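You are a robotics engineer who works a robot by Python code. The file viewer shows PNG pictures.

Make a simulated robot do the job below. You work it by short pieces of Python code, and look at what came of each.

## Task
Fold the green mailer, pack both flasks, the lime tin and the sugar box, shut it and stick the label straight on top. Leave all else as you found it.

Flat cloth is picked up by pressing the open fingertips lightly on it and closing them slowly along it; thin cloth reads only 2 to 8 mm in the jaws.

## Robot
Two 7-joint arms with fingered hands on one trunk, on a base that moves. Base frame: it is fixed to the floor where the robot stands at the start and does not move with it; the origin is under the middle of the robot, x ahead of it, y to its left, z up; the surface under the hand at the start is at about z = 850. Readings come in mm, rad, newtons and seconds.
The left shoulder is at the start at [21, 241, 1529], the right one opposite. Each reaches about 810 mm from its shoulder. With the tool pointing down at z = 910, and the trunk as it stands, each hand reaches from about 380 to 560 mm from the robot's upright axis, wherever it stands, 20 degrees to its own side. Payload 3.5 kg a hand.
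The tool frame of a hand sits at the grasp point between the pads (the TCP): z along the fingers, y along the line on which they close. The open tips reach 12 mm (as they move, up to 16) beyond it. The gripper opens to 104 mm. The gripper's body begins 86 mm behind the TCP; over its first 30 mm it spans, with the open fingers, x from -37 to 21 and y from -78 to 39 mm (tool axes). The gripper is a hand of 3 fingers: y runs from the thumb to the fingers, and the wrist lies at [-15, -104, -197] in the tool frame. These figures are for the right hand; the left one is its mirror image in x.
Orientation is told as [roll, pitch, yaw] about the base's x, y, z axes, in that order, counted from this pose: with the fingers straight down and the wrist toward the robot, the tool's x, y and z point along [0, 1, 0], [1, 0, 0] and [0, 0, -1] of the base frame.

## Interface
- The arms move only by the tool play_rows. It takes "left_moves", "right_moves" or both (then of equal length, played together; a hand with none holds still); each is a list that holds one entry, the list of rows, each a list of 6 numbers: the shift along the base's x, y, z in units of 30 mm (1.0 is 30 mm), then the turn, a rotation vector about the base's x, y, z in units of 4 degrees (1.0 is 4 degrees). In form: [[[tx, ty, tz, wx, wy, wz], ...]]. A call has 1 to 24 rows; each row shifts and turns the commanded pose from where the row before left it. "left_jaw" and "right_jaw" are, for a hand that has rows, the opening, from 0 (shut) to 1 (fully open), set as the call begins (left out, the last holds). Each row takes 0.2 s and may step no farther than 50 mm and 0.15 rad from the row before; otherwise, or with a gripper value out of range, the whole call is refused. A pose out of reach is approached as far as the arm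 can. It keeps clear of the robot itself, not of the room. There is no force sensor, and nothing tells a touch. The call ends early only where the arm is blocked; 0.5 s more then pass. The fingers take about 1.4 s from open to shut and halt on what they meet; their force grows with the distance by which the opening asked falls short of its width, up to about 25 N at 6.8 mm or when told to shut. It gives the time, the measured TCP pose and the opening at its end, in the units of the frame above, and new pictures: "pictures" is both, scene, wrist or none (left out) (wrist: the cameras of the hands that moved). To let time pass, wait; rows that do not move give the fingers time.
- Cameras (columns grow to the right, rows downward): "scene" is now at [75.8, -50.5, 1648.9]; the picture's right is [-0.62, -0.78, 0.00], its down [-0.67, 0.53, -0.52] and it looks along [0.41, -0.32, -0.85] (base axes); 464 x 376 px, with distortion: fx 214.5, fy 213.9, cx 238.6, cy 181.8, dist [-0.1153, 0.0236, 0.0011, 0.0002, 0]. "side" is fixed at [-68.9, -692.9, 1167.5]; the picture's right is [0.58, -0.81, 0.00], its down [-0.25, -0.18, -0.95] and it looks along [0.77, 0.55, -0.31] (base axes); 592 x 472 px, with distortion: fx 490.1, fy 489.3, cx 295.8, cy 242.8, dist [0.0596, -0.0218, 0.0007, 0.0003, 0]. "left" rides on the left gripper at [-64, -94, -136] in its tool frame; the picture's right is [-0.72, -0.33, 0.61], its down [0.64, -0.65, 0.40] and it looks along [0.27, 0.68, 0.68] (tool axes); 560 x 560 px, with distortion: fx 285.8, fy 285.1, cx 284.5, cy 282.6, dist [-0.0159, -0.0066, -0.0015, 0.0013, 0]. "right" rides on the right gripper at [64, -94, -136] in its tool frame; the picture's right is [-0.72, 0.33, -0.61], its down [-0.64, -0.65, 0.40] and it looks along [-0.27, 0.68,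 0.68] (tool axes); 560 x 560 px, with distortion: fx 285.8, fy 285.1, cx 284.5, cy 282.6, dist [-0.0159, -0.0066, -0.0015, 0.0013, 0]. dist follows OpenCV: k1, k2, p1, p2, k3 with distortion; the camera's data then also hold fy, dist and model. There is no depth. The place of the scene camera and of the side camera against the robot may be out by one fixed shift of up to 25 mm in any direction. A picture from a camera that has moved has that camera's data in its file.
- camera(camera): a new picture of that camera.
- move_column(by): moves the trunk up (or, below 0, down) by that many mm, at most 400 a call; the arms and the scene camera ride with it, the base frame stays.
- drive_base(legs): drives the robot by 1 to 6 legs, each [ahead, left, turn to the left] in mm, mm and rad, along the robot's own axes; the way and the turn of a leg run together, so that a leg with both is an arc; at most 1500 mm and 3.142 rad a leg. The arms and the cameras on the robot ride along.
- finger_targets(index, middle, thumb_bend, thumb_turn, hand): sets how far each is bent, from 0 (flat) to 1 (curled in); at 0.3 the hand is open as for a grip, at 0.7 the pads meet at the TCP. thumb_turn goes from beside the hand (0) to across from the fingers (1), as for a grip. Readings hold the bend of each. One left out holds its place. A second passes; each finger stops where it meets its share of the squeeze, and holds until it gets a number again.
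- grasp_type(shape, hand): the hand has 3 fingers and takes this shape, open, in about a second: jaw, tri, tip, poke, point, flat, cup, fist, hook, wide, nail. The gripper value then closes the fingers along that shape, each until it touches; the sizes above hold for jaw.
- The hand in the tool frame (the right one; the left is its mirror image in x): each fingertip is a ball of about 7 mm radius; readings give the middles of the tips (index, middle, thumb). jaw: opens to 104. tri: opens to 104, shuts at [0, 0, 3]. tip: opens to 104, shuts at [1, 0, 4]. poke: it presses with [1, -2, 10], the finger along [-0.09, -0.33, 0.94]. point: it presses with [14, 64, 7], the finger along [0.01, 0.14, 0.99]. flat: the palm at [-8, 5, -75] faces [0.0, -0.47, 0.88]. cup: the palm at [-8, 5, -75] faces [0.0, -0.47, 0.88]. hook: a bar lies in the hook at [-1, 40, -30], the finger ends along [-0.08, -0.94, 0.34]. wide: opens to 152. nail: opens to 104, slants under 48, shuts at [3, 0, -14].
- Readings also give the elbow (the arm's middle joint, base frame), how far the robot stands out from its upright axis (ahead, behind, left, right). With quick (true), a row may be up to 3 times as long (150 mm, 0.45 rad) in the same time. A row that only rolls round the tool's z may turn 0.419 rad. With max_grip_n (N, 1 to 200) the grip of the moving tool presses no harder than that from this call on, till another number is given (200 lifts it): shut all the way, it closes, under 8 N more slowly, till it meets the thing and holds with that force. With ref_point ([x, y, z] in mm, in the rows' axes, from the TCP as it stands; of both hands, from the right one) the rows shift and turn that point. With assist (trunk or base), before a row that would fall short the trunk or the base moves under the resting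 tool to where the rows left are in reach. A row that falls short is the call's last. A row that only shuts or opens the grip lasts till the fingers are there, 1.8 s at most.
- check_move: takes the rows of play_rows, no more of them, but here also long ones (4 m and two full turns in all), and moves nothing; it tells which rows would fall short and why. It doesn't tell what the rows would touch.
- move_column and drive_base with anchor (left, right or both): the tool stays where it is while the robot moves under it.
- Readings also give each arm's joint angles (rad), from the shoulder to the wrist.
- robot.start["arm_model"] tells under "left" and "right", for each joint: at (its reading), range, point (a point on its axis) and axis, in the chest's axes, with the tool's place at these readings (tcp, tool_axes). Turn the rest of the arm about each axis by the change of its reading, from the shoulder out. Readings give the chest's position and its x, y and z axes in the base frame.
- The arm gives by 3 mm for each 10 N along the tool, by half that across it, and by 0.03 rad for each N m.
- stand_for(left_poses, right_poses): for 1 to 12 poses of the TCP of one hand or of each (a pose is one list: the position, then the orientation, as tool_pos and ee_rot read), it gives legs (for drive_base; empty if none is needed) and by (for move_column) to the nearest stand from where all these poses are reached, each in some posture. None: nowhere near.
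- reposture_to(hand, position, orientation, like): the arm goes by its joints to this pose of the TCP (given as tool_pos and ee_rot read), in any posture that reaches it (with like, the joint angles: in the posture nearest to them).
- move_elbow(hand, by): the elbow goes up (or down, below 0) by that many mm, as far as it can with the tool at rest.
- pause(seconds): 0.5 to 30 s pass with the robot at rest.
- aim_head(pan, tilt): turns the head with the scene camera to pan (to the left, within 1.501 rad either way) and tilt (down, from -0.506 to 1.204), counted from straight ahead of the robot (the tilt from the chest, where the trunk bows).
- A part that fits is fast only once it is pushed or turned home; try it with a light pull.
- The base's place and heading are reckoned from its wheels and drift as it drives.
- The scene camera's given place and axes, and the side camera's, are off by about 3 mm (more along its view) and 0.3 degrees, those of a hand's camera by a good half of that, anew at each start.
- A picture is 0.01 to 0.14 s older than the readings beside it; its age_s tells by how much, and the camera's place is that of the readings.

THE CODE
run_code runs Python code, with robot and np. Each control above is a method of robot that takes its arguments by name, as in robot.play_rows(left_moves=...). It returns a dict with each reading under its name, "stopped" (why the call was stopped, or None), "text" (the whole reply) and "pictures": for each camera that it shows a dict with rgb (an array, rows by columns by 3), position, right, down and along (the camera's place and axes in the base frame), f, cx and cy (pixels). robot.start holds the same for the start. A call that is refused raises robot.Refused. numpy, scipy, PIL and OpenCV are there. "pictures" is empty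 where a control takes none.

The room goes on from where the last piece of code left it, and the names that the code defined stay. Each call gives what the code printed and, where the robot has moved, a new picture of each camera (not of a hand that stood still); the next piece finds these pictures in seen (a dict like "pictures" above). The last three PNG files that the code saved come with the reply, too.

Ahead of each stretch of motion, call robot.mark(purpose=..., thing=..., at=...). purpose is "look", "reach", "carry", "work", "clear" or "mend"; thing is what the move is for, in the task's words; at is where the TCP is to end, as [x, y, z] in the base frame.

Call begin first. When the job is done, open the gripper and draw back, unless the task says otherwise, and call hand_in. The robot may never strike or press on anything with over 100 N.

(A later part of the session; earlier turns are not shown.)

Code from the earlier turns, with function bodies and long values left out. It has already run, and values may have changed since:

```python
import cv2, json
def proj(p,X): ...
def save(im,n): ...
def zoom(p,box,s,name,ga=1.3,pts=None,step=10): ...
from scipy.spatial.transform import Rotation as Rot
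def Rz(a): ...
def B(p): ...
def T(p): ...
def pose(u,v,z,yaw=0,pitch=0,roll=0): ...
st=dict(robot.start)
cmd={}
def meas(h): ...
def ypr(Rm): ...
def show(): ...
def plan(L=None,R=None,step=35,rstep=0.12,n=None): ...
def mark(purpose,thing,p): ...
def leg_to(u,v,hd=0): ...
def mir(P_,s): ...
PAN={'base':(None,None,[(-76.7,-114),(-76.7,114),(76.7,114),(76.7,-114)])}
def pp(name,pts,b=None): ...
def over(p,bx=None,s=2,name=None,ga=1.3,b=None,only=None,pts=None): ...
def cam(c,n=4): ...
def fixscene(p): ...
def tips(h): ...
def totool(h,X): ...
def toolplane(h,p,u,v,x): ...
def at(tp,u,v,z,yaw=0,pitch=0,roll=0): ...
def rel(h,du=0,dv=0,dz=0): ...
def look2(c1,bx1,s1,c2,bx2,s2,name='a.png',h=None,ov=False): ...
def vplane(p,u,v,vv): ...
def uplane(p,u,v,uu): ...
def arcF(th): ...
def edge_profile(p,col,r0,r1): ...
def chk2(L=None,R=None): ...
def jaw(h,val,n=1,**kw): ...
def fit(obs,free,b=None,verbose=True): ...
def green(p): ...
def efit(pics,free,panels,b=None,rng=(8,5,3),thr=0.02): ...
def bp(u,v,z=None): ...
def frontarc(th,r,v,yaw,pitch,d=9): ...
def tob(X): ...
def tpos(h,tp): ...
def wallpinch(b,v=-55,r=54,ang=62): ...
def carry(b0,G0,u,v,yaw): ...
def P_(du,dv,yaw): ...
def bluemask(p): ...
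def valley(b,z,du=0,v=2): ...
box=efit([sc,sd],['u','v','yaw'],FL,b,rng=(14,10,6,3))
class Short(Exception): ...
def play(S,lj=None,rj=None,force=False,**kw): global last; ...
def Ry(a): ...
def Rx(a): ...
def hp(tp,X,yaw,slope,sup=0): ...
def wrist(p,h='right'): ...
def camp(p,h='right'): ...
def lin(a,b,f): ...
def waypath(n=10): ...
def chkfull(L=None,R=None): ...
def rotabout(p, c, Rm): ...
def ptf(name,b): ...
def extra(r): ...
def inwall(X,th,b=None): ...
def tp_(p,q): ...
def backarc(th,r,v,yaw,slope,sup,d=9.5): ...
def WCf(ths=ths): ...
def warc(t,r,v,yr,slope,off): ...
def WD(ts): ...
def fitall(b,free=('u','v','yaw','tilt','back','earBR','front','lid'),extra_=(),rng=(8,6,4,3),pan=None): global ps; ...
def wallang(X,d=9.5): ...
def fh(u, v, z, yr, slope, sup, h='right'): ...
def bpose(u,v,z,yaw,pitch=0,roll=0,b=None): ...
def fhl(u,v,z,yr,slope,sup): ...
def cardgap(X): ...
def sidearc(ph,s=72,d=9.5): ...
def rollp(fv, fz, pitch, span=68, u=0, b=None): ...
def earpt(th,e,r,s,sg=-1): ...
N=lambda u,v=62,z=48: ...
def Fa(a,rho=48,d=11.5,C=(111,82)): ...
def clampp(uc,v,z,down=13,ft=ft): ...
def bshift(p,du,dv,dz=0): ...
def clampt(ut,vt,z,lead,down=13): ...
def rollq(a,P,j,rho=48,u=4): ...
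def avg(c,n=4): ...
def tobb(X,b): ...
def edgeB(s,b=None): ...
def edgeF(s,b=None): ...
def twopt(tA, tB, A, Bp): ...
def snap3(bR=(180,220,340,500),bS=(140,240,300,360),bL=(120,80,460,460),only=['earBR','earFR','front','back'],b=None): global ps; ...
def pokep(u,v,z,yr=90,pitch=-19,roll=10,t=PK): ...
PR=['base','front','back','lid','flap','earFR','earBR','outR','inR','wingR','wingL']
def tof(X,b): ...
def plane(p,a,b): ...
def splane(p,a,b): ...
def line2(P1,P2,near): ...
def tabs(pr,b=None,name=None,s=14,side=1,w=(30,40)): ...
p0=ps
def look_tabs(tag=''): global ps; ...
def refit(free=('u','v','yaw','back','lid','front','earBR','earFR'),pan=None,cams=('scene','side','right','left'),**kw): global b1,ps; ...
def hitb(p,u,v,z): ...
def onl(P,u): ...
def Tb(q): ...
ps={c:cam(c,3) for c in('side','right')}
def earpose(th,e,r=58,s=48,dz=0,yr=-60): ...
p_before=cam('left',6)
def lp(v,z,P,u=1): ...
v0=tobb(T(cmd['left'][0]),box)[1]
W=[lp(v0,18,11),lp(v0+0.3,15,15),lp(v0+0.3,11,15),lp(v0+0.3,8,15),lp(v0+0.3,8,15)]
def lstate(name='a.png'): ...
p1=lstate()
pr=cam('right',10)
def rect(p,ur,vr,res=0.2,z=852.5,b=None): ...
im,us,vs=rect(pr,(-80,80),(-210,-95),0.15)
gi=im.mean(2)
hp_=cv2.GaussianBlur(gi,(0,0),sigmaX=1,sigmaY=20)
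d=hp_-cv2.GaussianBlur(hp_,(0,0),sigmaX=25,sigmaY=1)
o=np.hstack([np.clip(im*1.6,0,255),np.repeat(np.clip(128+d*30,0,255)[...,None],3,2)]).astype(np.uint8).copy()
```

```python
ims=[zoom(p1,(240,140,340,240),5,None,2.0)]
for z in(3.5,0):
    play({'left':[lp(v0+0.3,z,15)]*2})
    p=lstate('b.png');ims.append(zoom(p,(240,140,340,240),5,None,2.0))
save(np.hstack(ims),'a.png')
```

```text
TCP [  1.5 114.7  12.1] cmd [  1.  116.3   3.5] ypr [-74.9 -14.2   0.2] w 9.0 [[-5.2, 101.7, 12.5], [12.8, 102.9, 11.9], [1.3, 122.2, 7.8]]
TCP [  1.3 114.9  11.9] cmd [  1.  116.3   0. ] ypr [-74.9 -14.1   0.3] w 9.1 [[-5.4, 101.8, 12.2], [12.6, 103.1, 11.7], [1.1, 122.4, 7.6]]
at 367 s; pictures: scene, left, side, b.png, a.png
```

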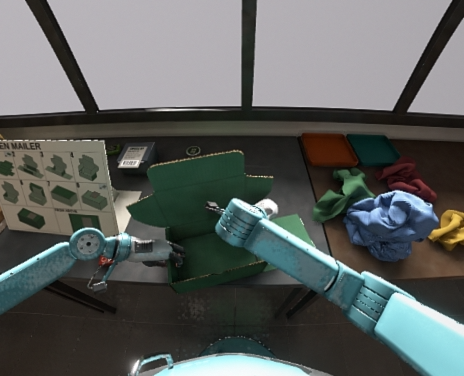

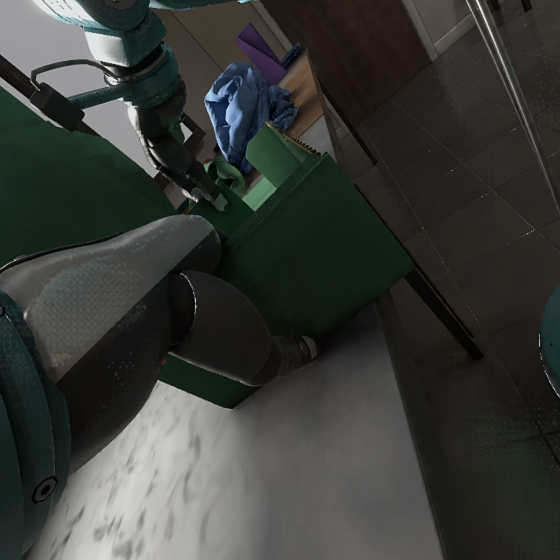

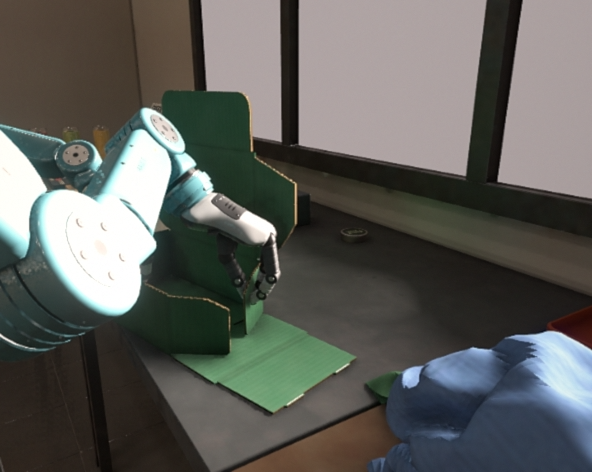

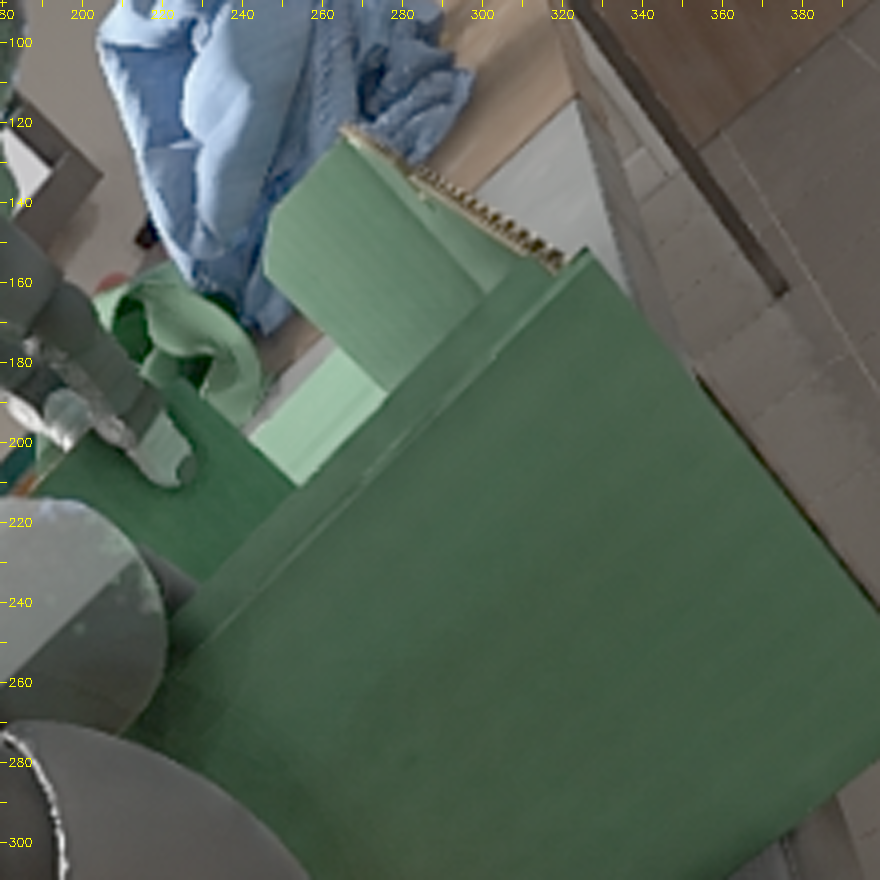

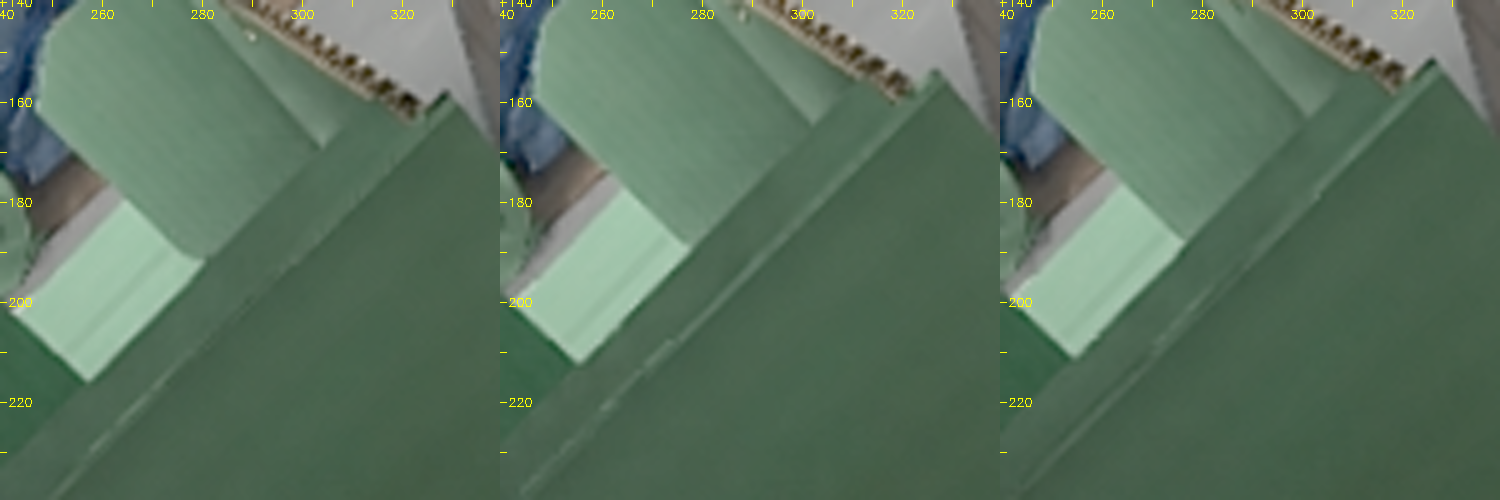

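```python
def stripprof(p,ur=(-66,-35),side=1,b=None):
    b=b or box
    C=tobb(T(p['position']),b);c=np.array([side*112,82.]);d=c-C[1:];L=np.linalg.norm(d);d/=L;n=np.array([-d[1],d[0]]);n*=np.sign(n[1])
    ss=np.arange(-9,9,0.1);us=np.linspace(*ur,40)
    P=np.array([[u,*(c+s*n)] for s in ss for u in us]);Q=P@Rz(np.radians(b['yaw'])).T+[b['u'],b['v'],851.5]
    uv=proj(p,B(Q)).astype(np.float32).reshape(len(ss),len(us),2)
    im=cv2.remap(p['rgb'].astype(np.float32),uv[...,0],uv[...,1],cv2.INTER_CUBIC)
    return ss,im,np.degrees(np.arctan2(-d[1],abs(d[0]))),L
pnow=cam('left',10)
cols=[]
for nm,p_ in(('overshoot p7',p0['left']),('before p7',p_before),('z15',p1),('now',pnow)):
    ss,im,el,L=stripprof(p_);print(nm,round(el,1),round(L,1))
    im=np.clip((im/np.median(im[:40,:,1])*0.35)**0.8*255,0,255)[::-1]
    cols.append(cv2.resize(im.astype(np.uint8),None,fx=8,fy=5,interpolation=cv2.INTER_LINEAR))
o=np.hstack(cols).copy()
for s in range(-8,9): y=int((9-s)*50);cv2.line(o,(0,y),(14,y),(255,255,0),1);cv2.putText(o,str(s),(16,y+4),0,0.4,(255,255,0),1)
save(o,'a.png')
```

```text
overshoot p7 26.5 130.3
before p7 27.5 128.2
z15 17.8 133.6
now 16.9 131.9
at 367 s; pictures: a.png
```

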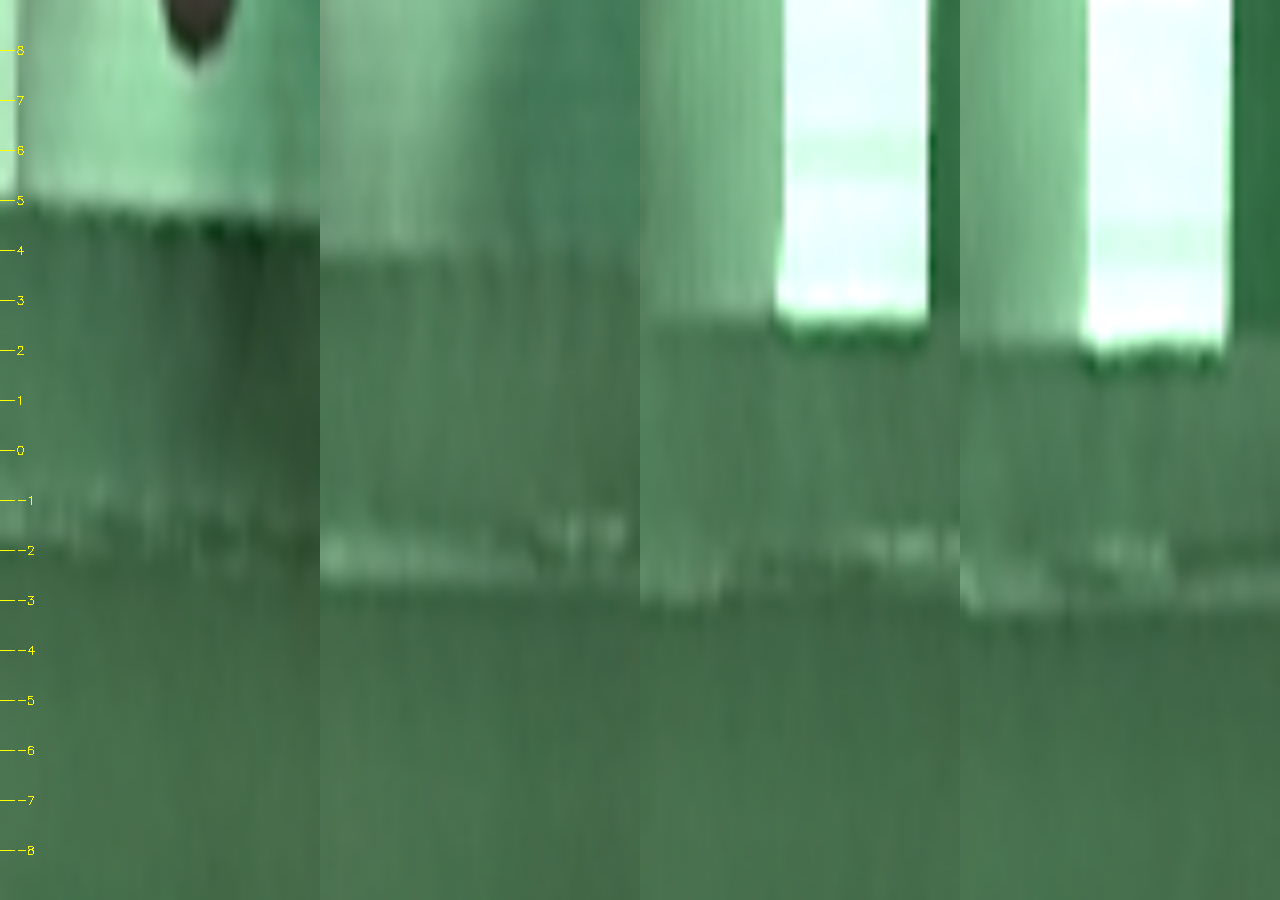

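```python
def strips(L,name='a.png',**kw):
    cols=[]
    for p_ in L:
        ss,im,el,Ld=stripprof(p_,**kw);print('el',round(el,1),'flat would be',round(7.85*np.sin(np.radians(el))+1.25*np.cos(np.radians(el)),2),'20deg',round(7.83*np.sin(np.radians(el))+3.42*np.cos(np.radians(el)),2))
        im=np.clip((im/np.median(im[:40,:,1])*0.35)**0.8*255,0,255)[::-1]
        cols.append(cv2.resize(im.astype(np.uint8),None,fx=8,fy=5,interpolation=cv2.INTER_LINEAR))
    o=np.hstack(cols).copy()
    for s in range(-8,9): y=int((9-s)*50);cv2.line(o,(0,y),(14,y),(255,255,0),1);cv2.putText(o,str(s),(16,y+4),0,0.4,(255,255,0),1)
    save(o[150:750],name)
jaw('left',0.0,n=2,max_grip_n=3.5)
p2=lstate('b.png')
strips([pnow,cam('left',10)])
```

```text
TCP [  1.6 115.   11.4] cmd [  1.  116.3   0. ] ypr [-74.9 -14.2   0.3] w 11.8 [[-5.4, 101.4, 11.5], [13.2, 101.5, 10.7], [1.4, 122.5, 7.1]]
el 16.9 flat would be 3.48 20deg 5.55
el 16.9 flat would be 3.47 20deg 5.54
at 367 s; pictures: scene, side, b.png, a.png
```

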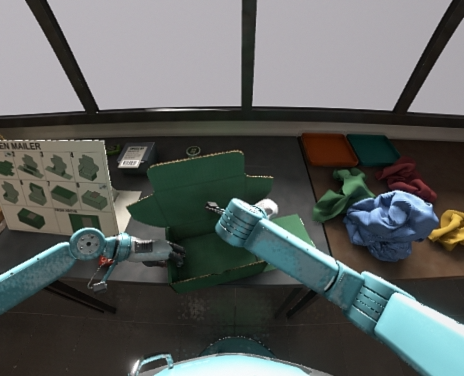

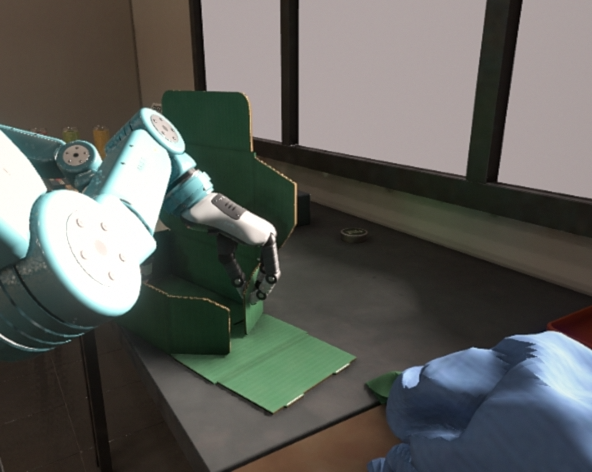

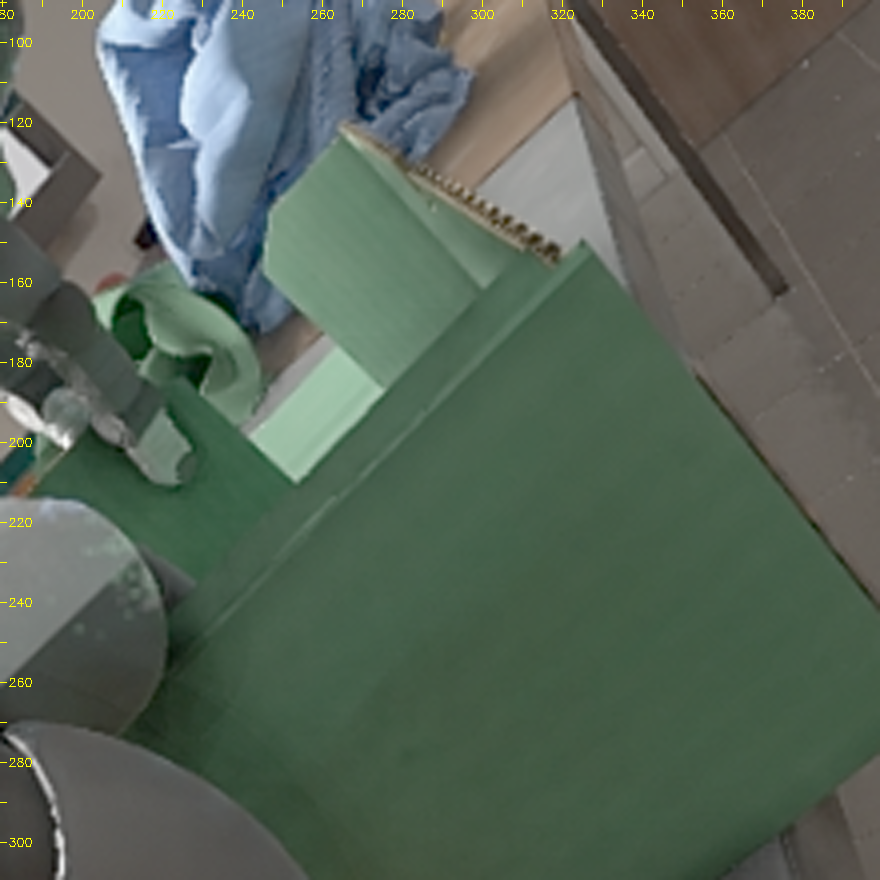

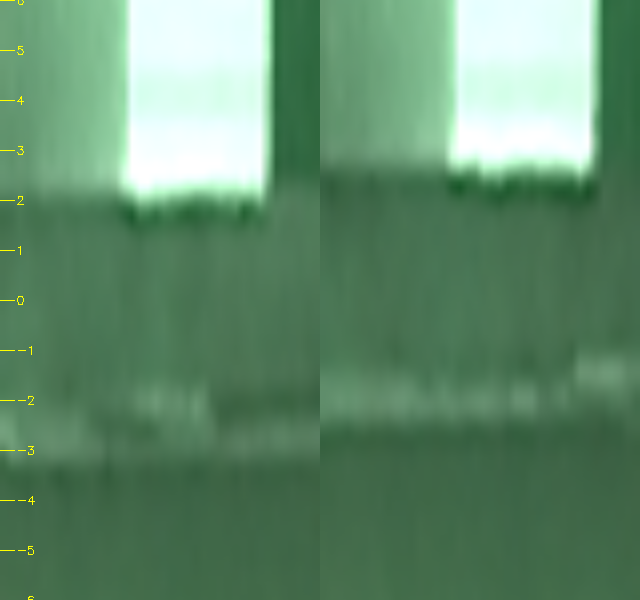

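```python
s0=cam('scene',6)
play({'left':[lp(v0-1,2,15),lp(v0-1,5,15)]},lj=0.27,max_grip_n=25)
play({'left':[lp(v0-1,z,15) for z in(7.5,10,12,14,16,20)]})
p2=lstate('b.png')
s1=cam('scene',6)
save(np.hstack([zoom(s,(150,215,205,300),10,None,2.0) for s in(s0,s1)]),'c.png')
strips([pnow,cam('left',10)])
```

```text
TCP [  0.2 115.7  18.3] cmd [  1. 115.  20.] ypr [-75.1 -14.8   0. ] w 27.5 [[-5.7, 95.2, 19.9], [10.9, 94.3, 20.7], [2.0, 141.0, 7.0]]
el 16.9 flat would be 3.48 20deg 5.55
el 18.5 flat would be 3.67 20deg 5.73
at 370 s; pictures: scene, left, side, b.png, c.png, a.png
```

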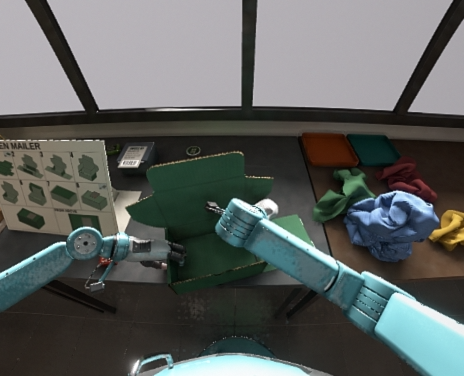

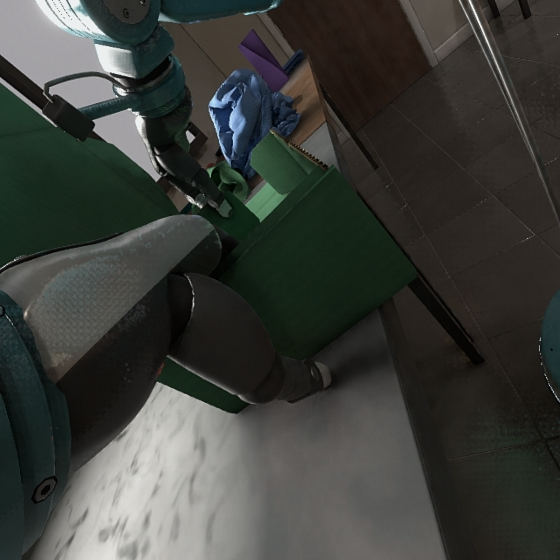

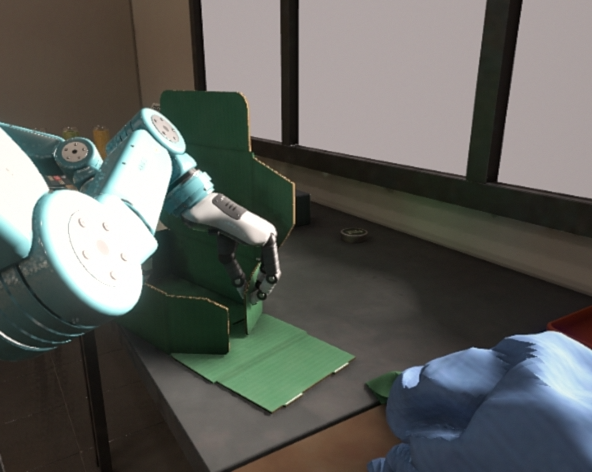

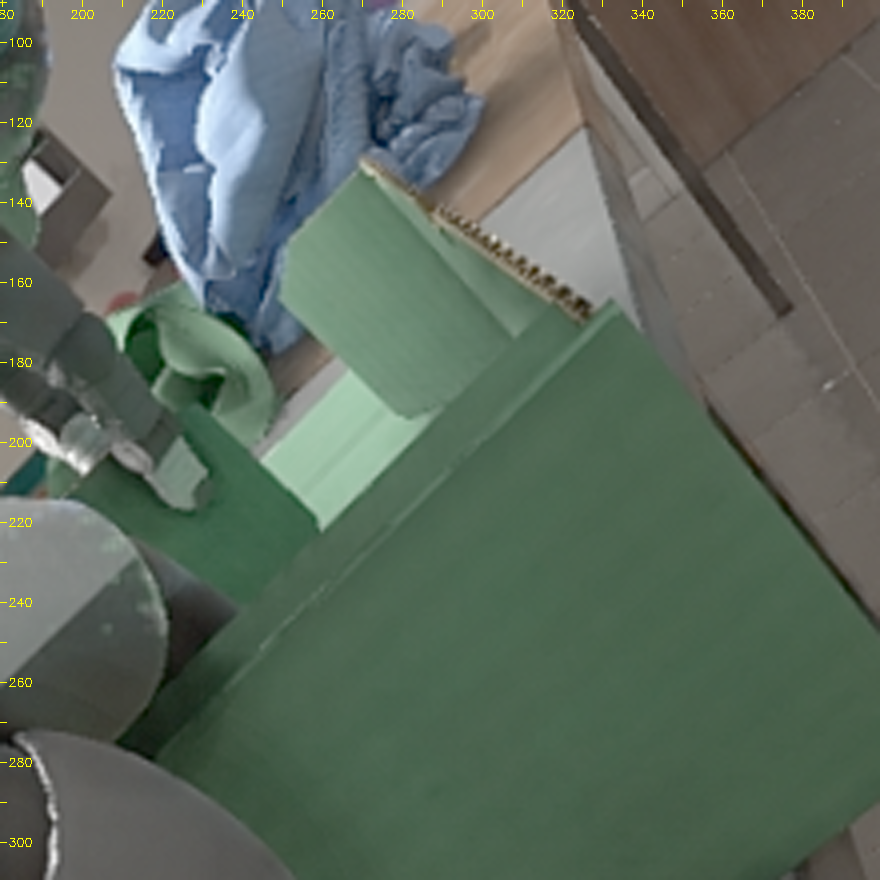

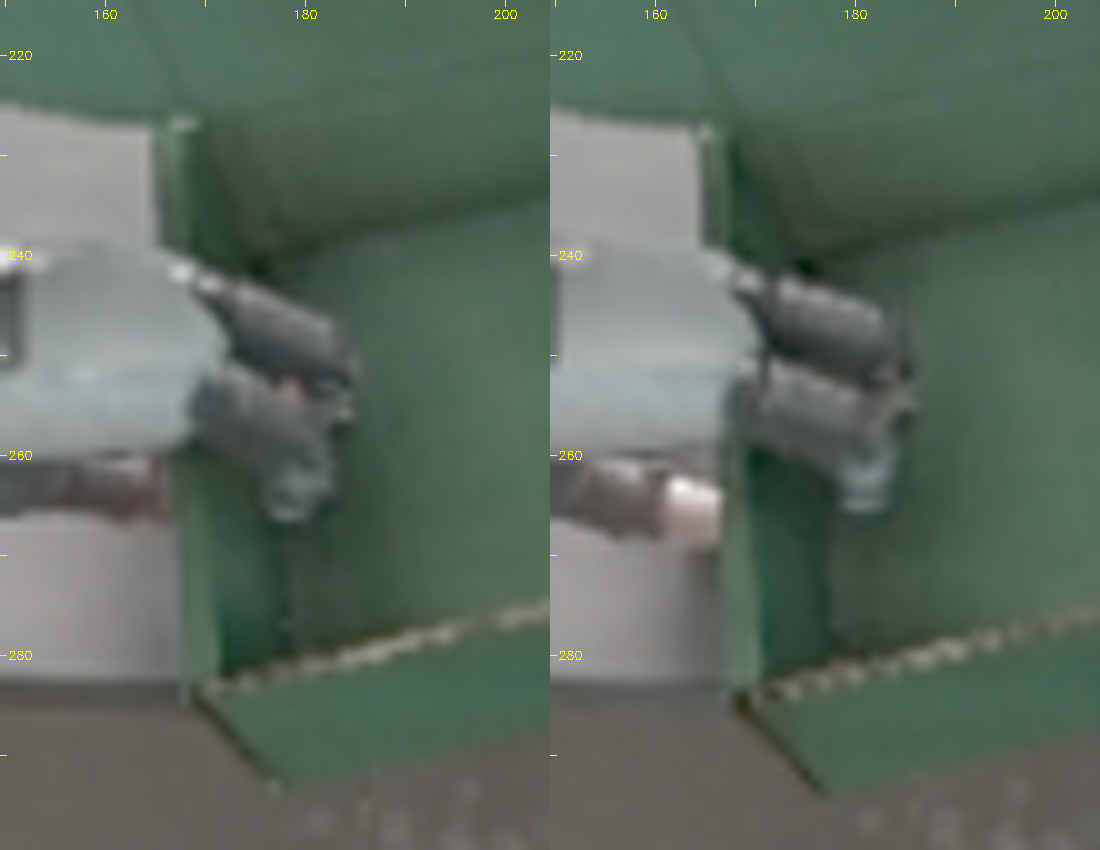

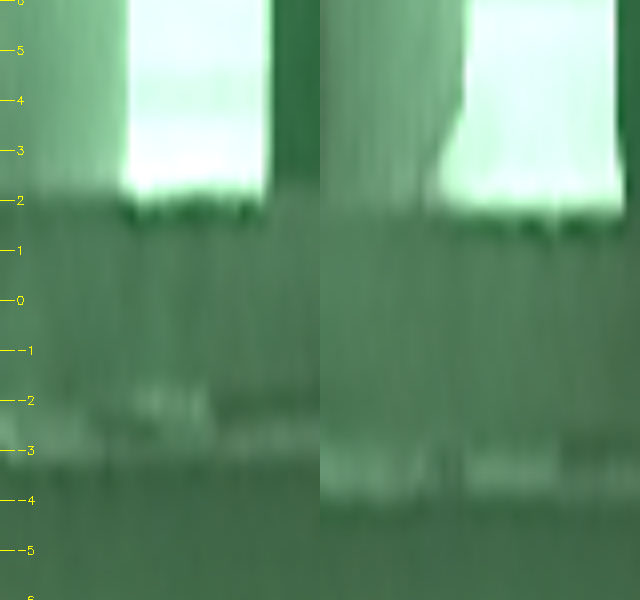

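```python
W=[lp(113,60,8),lp(111,108,0),bpose(6,70,851.5+112,-45),bpose(8,40,851.5+90,-5),bpose(8,36,851.5+24,0)]
S=plan(L=W,rstep=0.14,step=36)
for p in S['left'][::2]: print([tobb(tp_(p,q),box).round().tolist() for q in([0,33,4],[0,-33,2],[0,55,-45],[0,-72,-75])],tobb(camp(p,'left'),box).round(),tobb(wrist(p,'left'),box).round())
print(chkfull(L=W));print(tobb(camp(cmd['right']),box).round(),tobb(wrist(cmd['right']),box).round(),tobb(T(st['right_elbow']),box).round())
```

```text
[[1.0, 80.0, 57.0], [1.0, 146.0, 49.0], [1.0, 66.0, 109.0], [1.0, 196.0, 119.0]] [-63. 227. 176.] [ 16. 246. 235.]
[[4.0, 74.0, 104.0], [-1.0, 140.0, 106.0], [6.0, 52.0, 153.0], [-4.0, 179.0, 183.0]] [-69. 196. 244.] [  9. 212. 305.]
[[15.0, 62.0, 106.0], [-8.0, 124.0, 108.0], [22.0, 41.0, 155.0], [-22.0, 160.0, 185.0]] [-89. 159. 246.] [-19. 195. 307.]
[[24.0, 51.0, 107.0], [-14.0, 105.0, 109.0], [37.0, 34.0, 156.0], [-37.0, 136.0, 186.0]] [-102.  116.  247.] [-44. 171. 308.]
[[32.0, 44.0, 104.0], [-20.0, 85.0, 106.0], [50.0, 31.0, 153.0], [-50.0, 109.0, 183.0]] [-107.   72.  244.] [-66. 141. 305.]
[[38.0, 40.0, 95.0], [-23.0, 65.0, 97.0], [58.0, 32.0, 144.0], [-60.0, 80.0, 174.0]] [-104.   29.  235.] [-84. 106. 296.]
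[[41.0, 37.0, 87.0], [-25.0, 44.0, 89.0], [63.0, 35.0, 136.0], [-64.0, 49.0, 166.0]] [-92. -13. 227.] [-94.  67. 288.]
[[41.0, 36.0, 20.0], [-25.0, 36.0, 22.0], [63.0, 36.0, 69.0], [-64.0, 36.0, 99.0]] [-86. -28. 160.] [-96.  51. 221.]
every row is in reach
[ 30. -24. 190.] [-50. -54. 243.] [-244. -245.  193.]
at 370 s; pictures: scene, side
```

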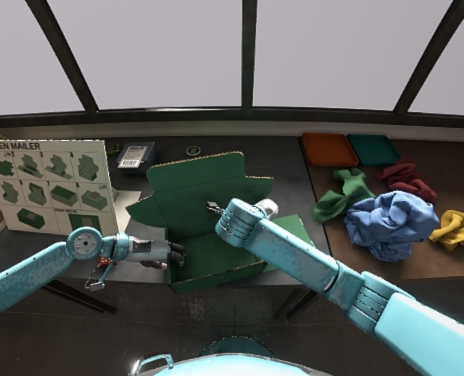

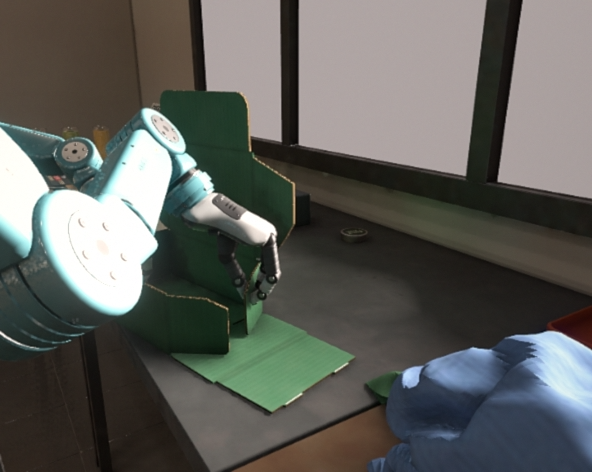

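```python
box.update(back=89,front=90,lid=0)
Lg=lp(112,62,0)
Rw=[bpose(30,-146,851.5+82,-45),bpose(-10,-156,851.5+108,-25,0,8),bpose(-70,-150,851.5+118,-20,0,20)]
mark('reach','green mailer left wall',Lg)
S=plan(L=[lp(114,40,8),Lg],R=Rw,rstep=0.13,step=30)
for p in S['right']: print([tobb(tp_(p,q),box).round().tolist() for q in([6,27,4],[0,-27,2],[14,48,-45])],tobb(camp(p),box).round(),tobb(wrist(p),box).round())
print(chkfull(L=[Lg],R=[Rw[-1]]))
jaw('right',0.385)
play(S)
s1=cam('scene',6)
refit(cams=('scene','side','left','right'),back=85,earBR=48,earFR=42)
zoom(s1,(150,215,205,300),10,'c.png',2.0)
strips([cam('left',10)])
```

```text
[[54.0, -159.0, 63.0], [17.0, -119.0, 63.0], [70.0, -171.0, 113.0]] [ 21. -27. 201.] [-52. -66. 258.]
[[54.0, -160.0, 73.0], [13.0, -124.0, 75.0], [73.0, -171.0, 123.0]] [ 13. -32. 213.] [-54. -78. 272.]
[[47.0, -161.0, 82.0], [3.0, -130.0, 84.0], [68.0, -170.0, 132.0]] [ -6. -40. 224.] [-67. -94. 283.]
[[37.0, -161.0, 91.0], [-11.0, -135.0, 93.0], [57.0, -170.0, 140.0]] [-33. -52. 235.] [ -89. -114.  291.]
[[25.0, -161.0, 99.0], [-25.0, -140.0, 100.0], [45.0, -170.0, 148.0]] [-59. -66. 245.] [-109. -135.  297.]
[[10.0, -160.0, 106.0], [-42.0, -144.0, 107.0], [29.0, -169.0, 156.0]] [-86. -80. 254.] [-132. -156.  301.]
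[[-16.0, -156.0, 111.0], [-69.0, -142.0, 112.0], [1.0, -169.0, 161.0]] [-120.  -92.  262.] [-164. -173.  301.]
[[-42.0, -153.0, 116.0], [-95.0, -140.0, 116.0], [-26.0, -169.0, 165.0]] [-154. -105.  268.] [-196. -191.  298.]
every row is in reach
{'u': np.float64(-145.0), 'v': np.float64(128.4), 'yaw': np.float64(15.6), 'back': np.float64(76.5), 'lid': np.float64(-1.9)} n [216, 80] med 0.91
{'u': np.float64(-145.6), 'v': np.float64(128.5), 'yaw': np.float64(16.0), 'back': np.float64(76.3), 'lid': np.float64(-1.3), 'front': np.float64(93.0), 'earBR': np.float64(47.2), 'earFR': np.float64(39.7)} n [177, 56, 85, 28] med 0.56
el 56.1 flat would be 7.21 20deg 8.41
at 374 s; pictures: scene, right, left, side, c.png, a.png
```

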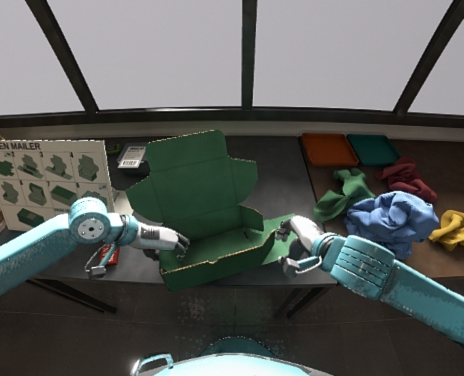

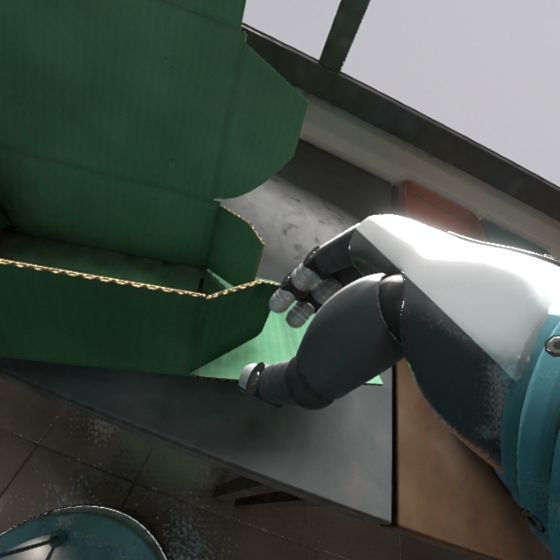

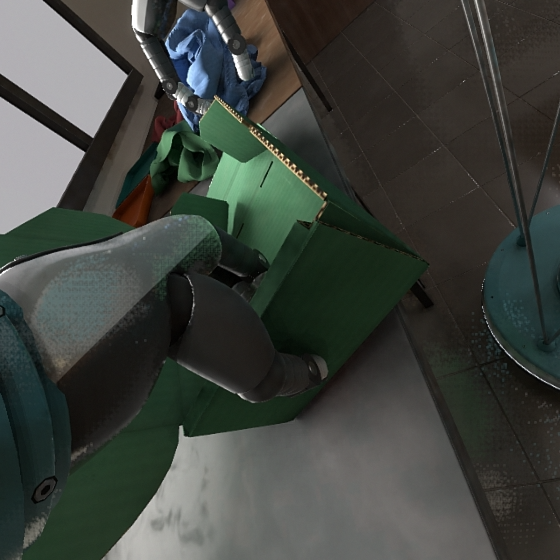

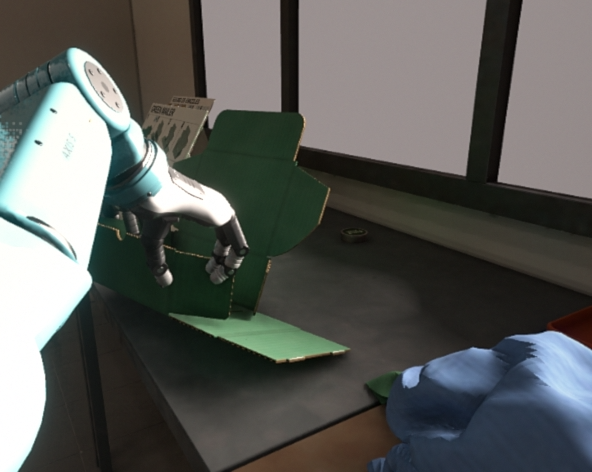

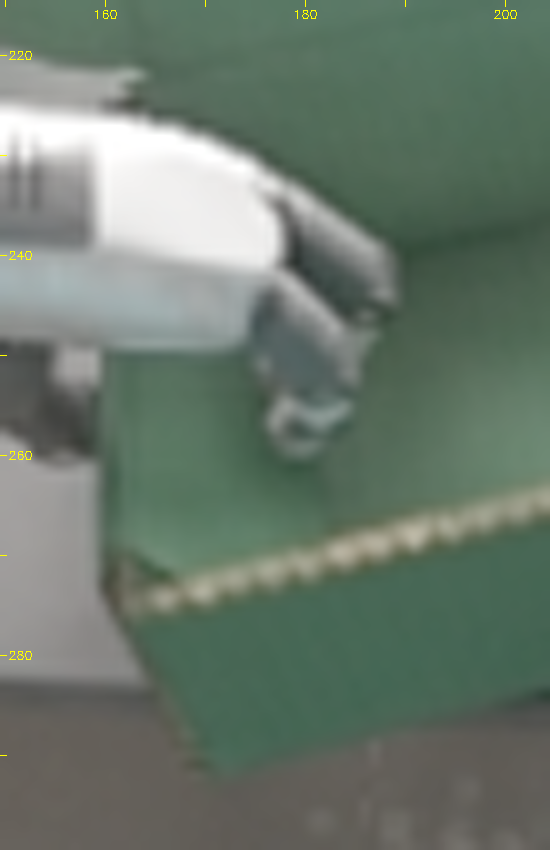

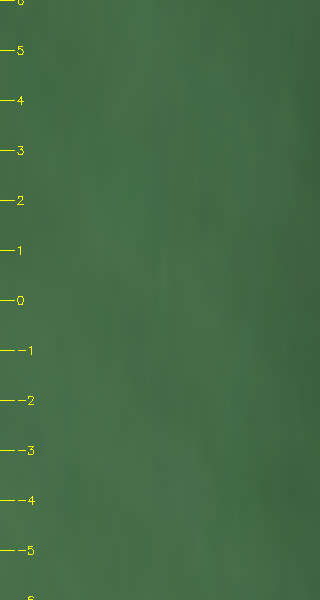

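```python
show()
ps={c:cam(c,4) for c in('scene','side','left','right')}
# general pose: add pitch about the v axis
_ptf=ptf
def ptf(name,b):
    par,h,_=PAN[name]
    if par is None:
        Rm=Rz(np.radians(b['yaw']))@Ry(b.get('pitch',0))@Rx(b.get('roll',0));return Rm,np.array([b['u'],b['v'],b['z']])
    Rp,tp=ptf(par,b);p=np.array([*h[0],-1.0]);Ri=Rot.from_rotvec(np.array([*h[1],0.])*np.radians(b[name])).as_matrix()
    return Rp@Ri,Rp@(p-Ri@p)+tp
b0=dict(box,u=-152,v=118,yaw=17,pitch=11,roll=-4,z=874,back=82,front=82,lid=0,earBR=47,earFR=42,outL=86,rollL=50,inL=105)
b1=efit([ps['scene'],ps['side'],ps['right']],['u','v','yaw','roll','pitch','z'],PR,b0,rng=(16,12,10,8,6,4,3))
b1=efit(list(ps.values()),['u','v','yaw','roll','pitch','z','back','front','earBR','earFR'],PR,b1,rng=(6,5,4,3,2))
over(ps['scene'],(90,90,360,350),4,'a.png',b=b1)
over(ps['left'],(160,60,460,460),3,'b.png',1.8,b=b1,only=['base','front','outL','rollL','inL','earFL'])
over(ps['right'],(0,0,420,420),2,'c.png',1.6,b=b1)
```

```text
left T [-180.   216.5  912. ] ypr [-74.9   0.    0.2] err [ 0.2 -0.5 -1.5] 0.4 w 27.6 jaw [0.58, 0.6, 0.59, 1.0] 
    tips [[-180.2, 193.1, 908.3], [-164.6, 199.7, 907.3], [-185.8, 237.3, 909.3]] elbow [-391.  521. 1124.] q [0.508, 0.916, -0.859, 2.033, 1.22, -1.004, -0.531]
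right T [-178.   -55.2  968.5] ypr [-4.9 -0.2 19.9] err [ 3.7 -0.7 -1. ] 0.3 w 39.2 jaw [0.55, 0.55, 0.55, 1.0] 
    tips [[-151.1, -50.8, 966.6], [-151.6, -67.1, 961.1], [-205.3, -52.2, 965.1]] elbow [-409. -372. 1071.] q [0.339, 0.724, -0.86, 2.429, 0.19, -1.422, 1.344]
t 373.6 chest [-511.6   53.1 1299.9] out [417.0, 240.0, 542.0, 498.0]
{'u': np.float64(-159.0), 'v': np.float64(114.6), 'yaw': np.float64(16.9), 'roll': np.float64(-1.0), 'pitch': np.float64(19.0), 'z': np.float64(877.0)} n [284, 265, 143] med 0.8
{'u': np.float64(-160.4), 'v': np.float64(115.6), 'yaw': np.float64(16.9), 'roll': np.float64(-0.7), 'pitch': np.float64(19.6), 'z': np.float64(876.7), 'back': np.float64(82.5), 'front': np.float64(82.6), 'earBR': np.float64(48.8), 'earFR': np.float64(40.2)} n [253, 227, 190, 110] med 0.58
at 374 s; pictures: a.png, b.png, c.png
```

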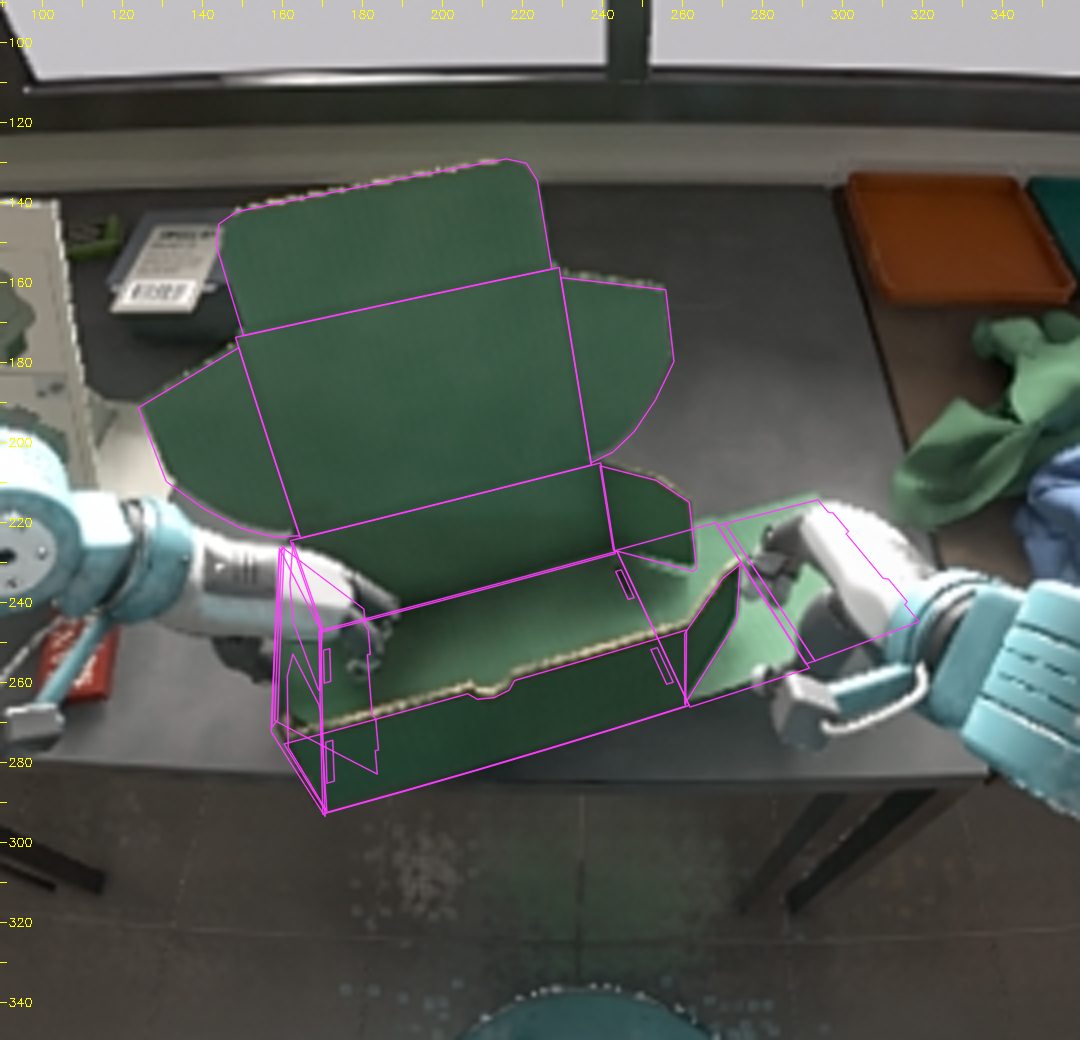

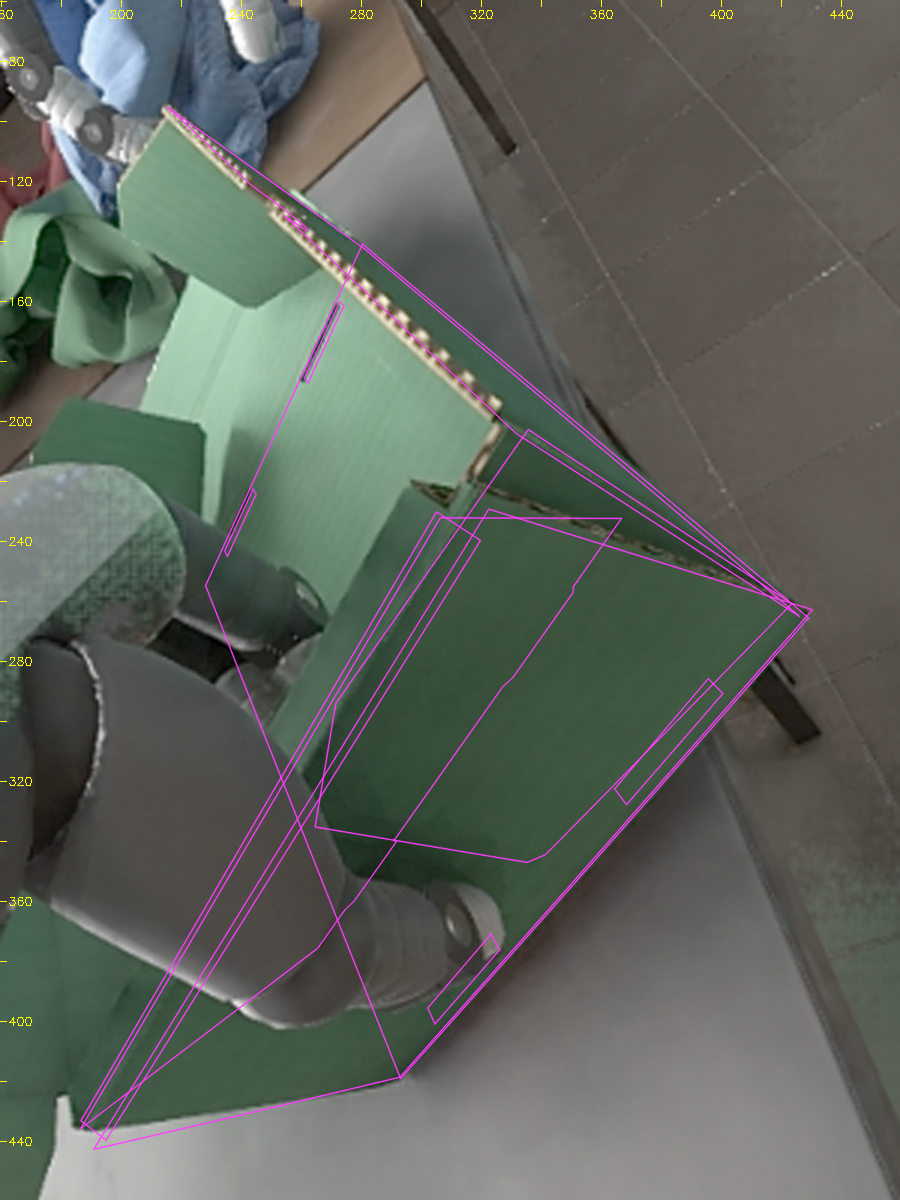

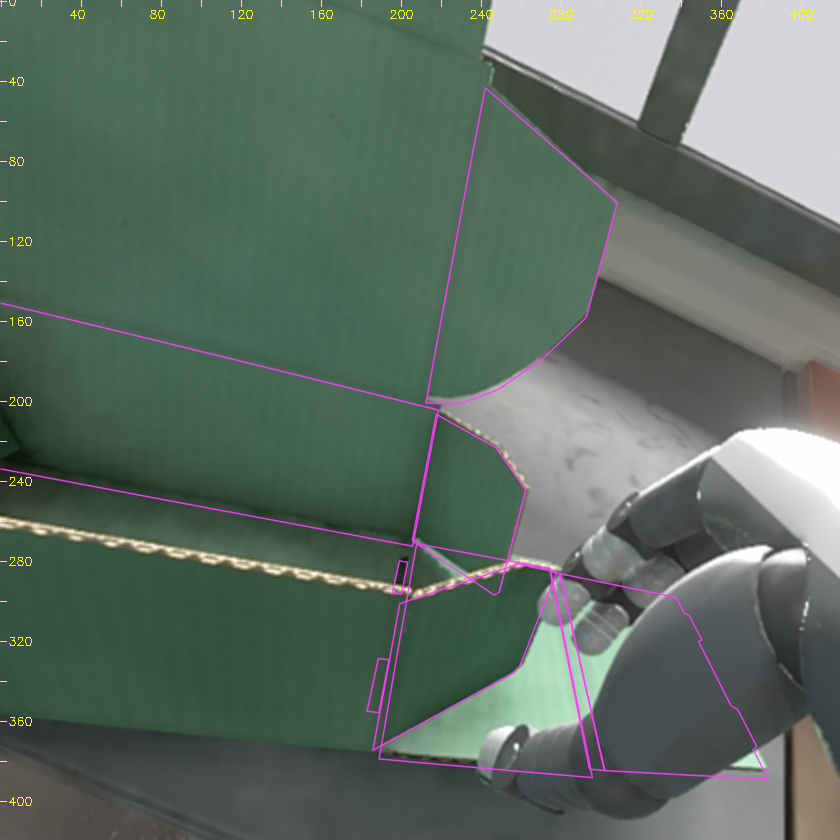

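```python
bt=dict(b1)
X=tof(T(meas('left')[0]),bt);print('TCP in box',X.round(1),[tof(t,bt).round(1).tolist() for t in tips('left')])
edge=pp('base',[(76.7,0,-2.5)],bt);print('back edge',edge.round(1),'ear tip',pp('earFR',[(-139.5,-184),(-152,-159)],bt).round(),tips('right').round())
def tilted(pitch):
    Rm=Rz(np.radians(bt['yaw']))@Ry(pitch);t=np.array([edge[0],edge[1],850.])-Rm@np.array([76.7,0,-2.5])
    return dict(bt,pitch=pitch,roll=0,u=t[0],v=t[1],z=t[2])
W=[]
for pt in(15,10,5,0):
    b_=tilted(pt);Q=pp('base',[X-[0,0,1]],b_);W.append(pose(Q[0],Q[1],Q[2]+0.5,bt['yaw']-90-1));print(pt,Q.round(1),pp('earFR',[(-139.5,-184),(-152,-159)],b_).round().tolist())
Rr=[rel('right',-6,-14,8),rel('right',-12,-24,10)]
mark('mend','green mailer',W[-1])
play({'left':[cmd['left']]+W+[W[-1]],'right':Rr+[Rr[-1]]*4})
box.update(u=b_['u'],v=b_['v'],yaw=bt['yaw'],pitch=0,roll=0,z=852.5,back=83,front=83,earBR=48,earFR=41,lid=0)
refit()
over(ps['scene'],(90,90,360,350),4,'a.png')
print([tobb(t,box).round(1).tolist() for t in tips('left')])
```

```text
TCP in box [ -1.9 101.9  39. ] [[-7.2, 79.6, 32.9], [9.0, 81.3, 37.6], [-0.5, 123.5, 36.8]]
back edge [-92.  136.3 848.7] ear tip [[-124.  -47.  955.]
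 [-143.  -32.  970.]] [[-151.  -51.  967.]
 [-152.  -67.  961.]
 [-205.  -52.  965.]]
15 [-184.2  214.8  909.4] [[-132.0, -50.0, 947.0], [-152.0, -36.0, 962.0]]
10 [-188.9  213.3  903.5] [[-140.0, -52.0, 939.0], [-161.0, -38.0, 952.0]]
5 [-193.1  212.1  897.2] [[-147.0, -54.0, 930.0], [-169.0, -41.0, 941.0]]
0 [-196.8  210.9  890.5] [[-153.0, -56.0, 920.0], [-176.0, -43.0, 930.0]]
{'u': np.float64(-164.8), 'v': np.float64(113.0), 'yaw': np.float64(17.8), 'back': np.float64(80.3), 'lid': np.float64(4.4)} n [297, 259] med 0.7
{'u': np.float64(-164.9), 'v': np.float64(111.9), 'yaw': np.float64(17.8), 'back': np.float64(82.6), 'lid': np.float64(1.2), 'front': np.float64(83.2), 'earBR': np.float64(50.2), 'earFR': np.float64(38.1)} n [269, 221, 109, 106] med 0.5
[[-6.4, 82.3, 35.0], [11.7, 82.3, 35.0], [1.3, 125.1, 36.2]]
at 375 s; pictures: scene, right, left, side, a.png
```

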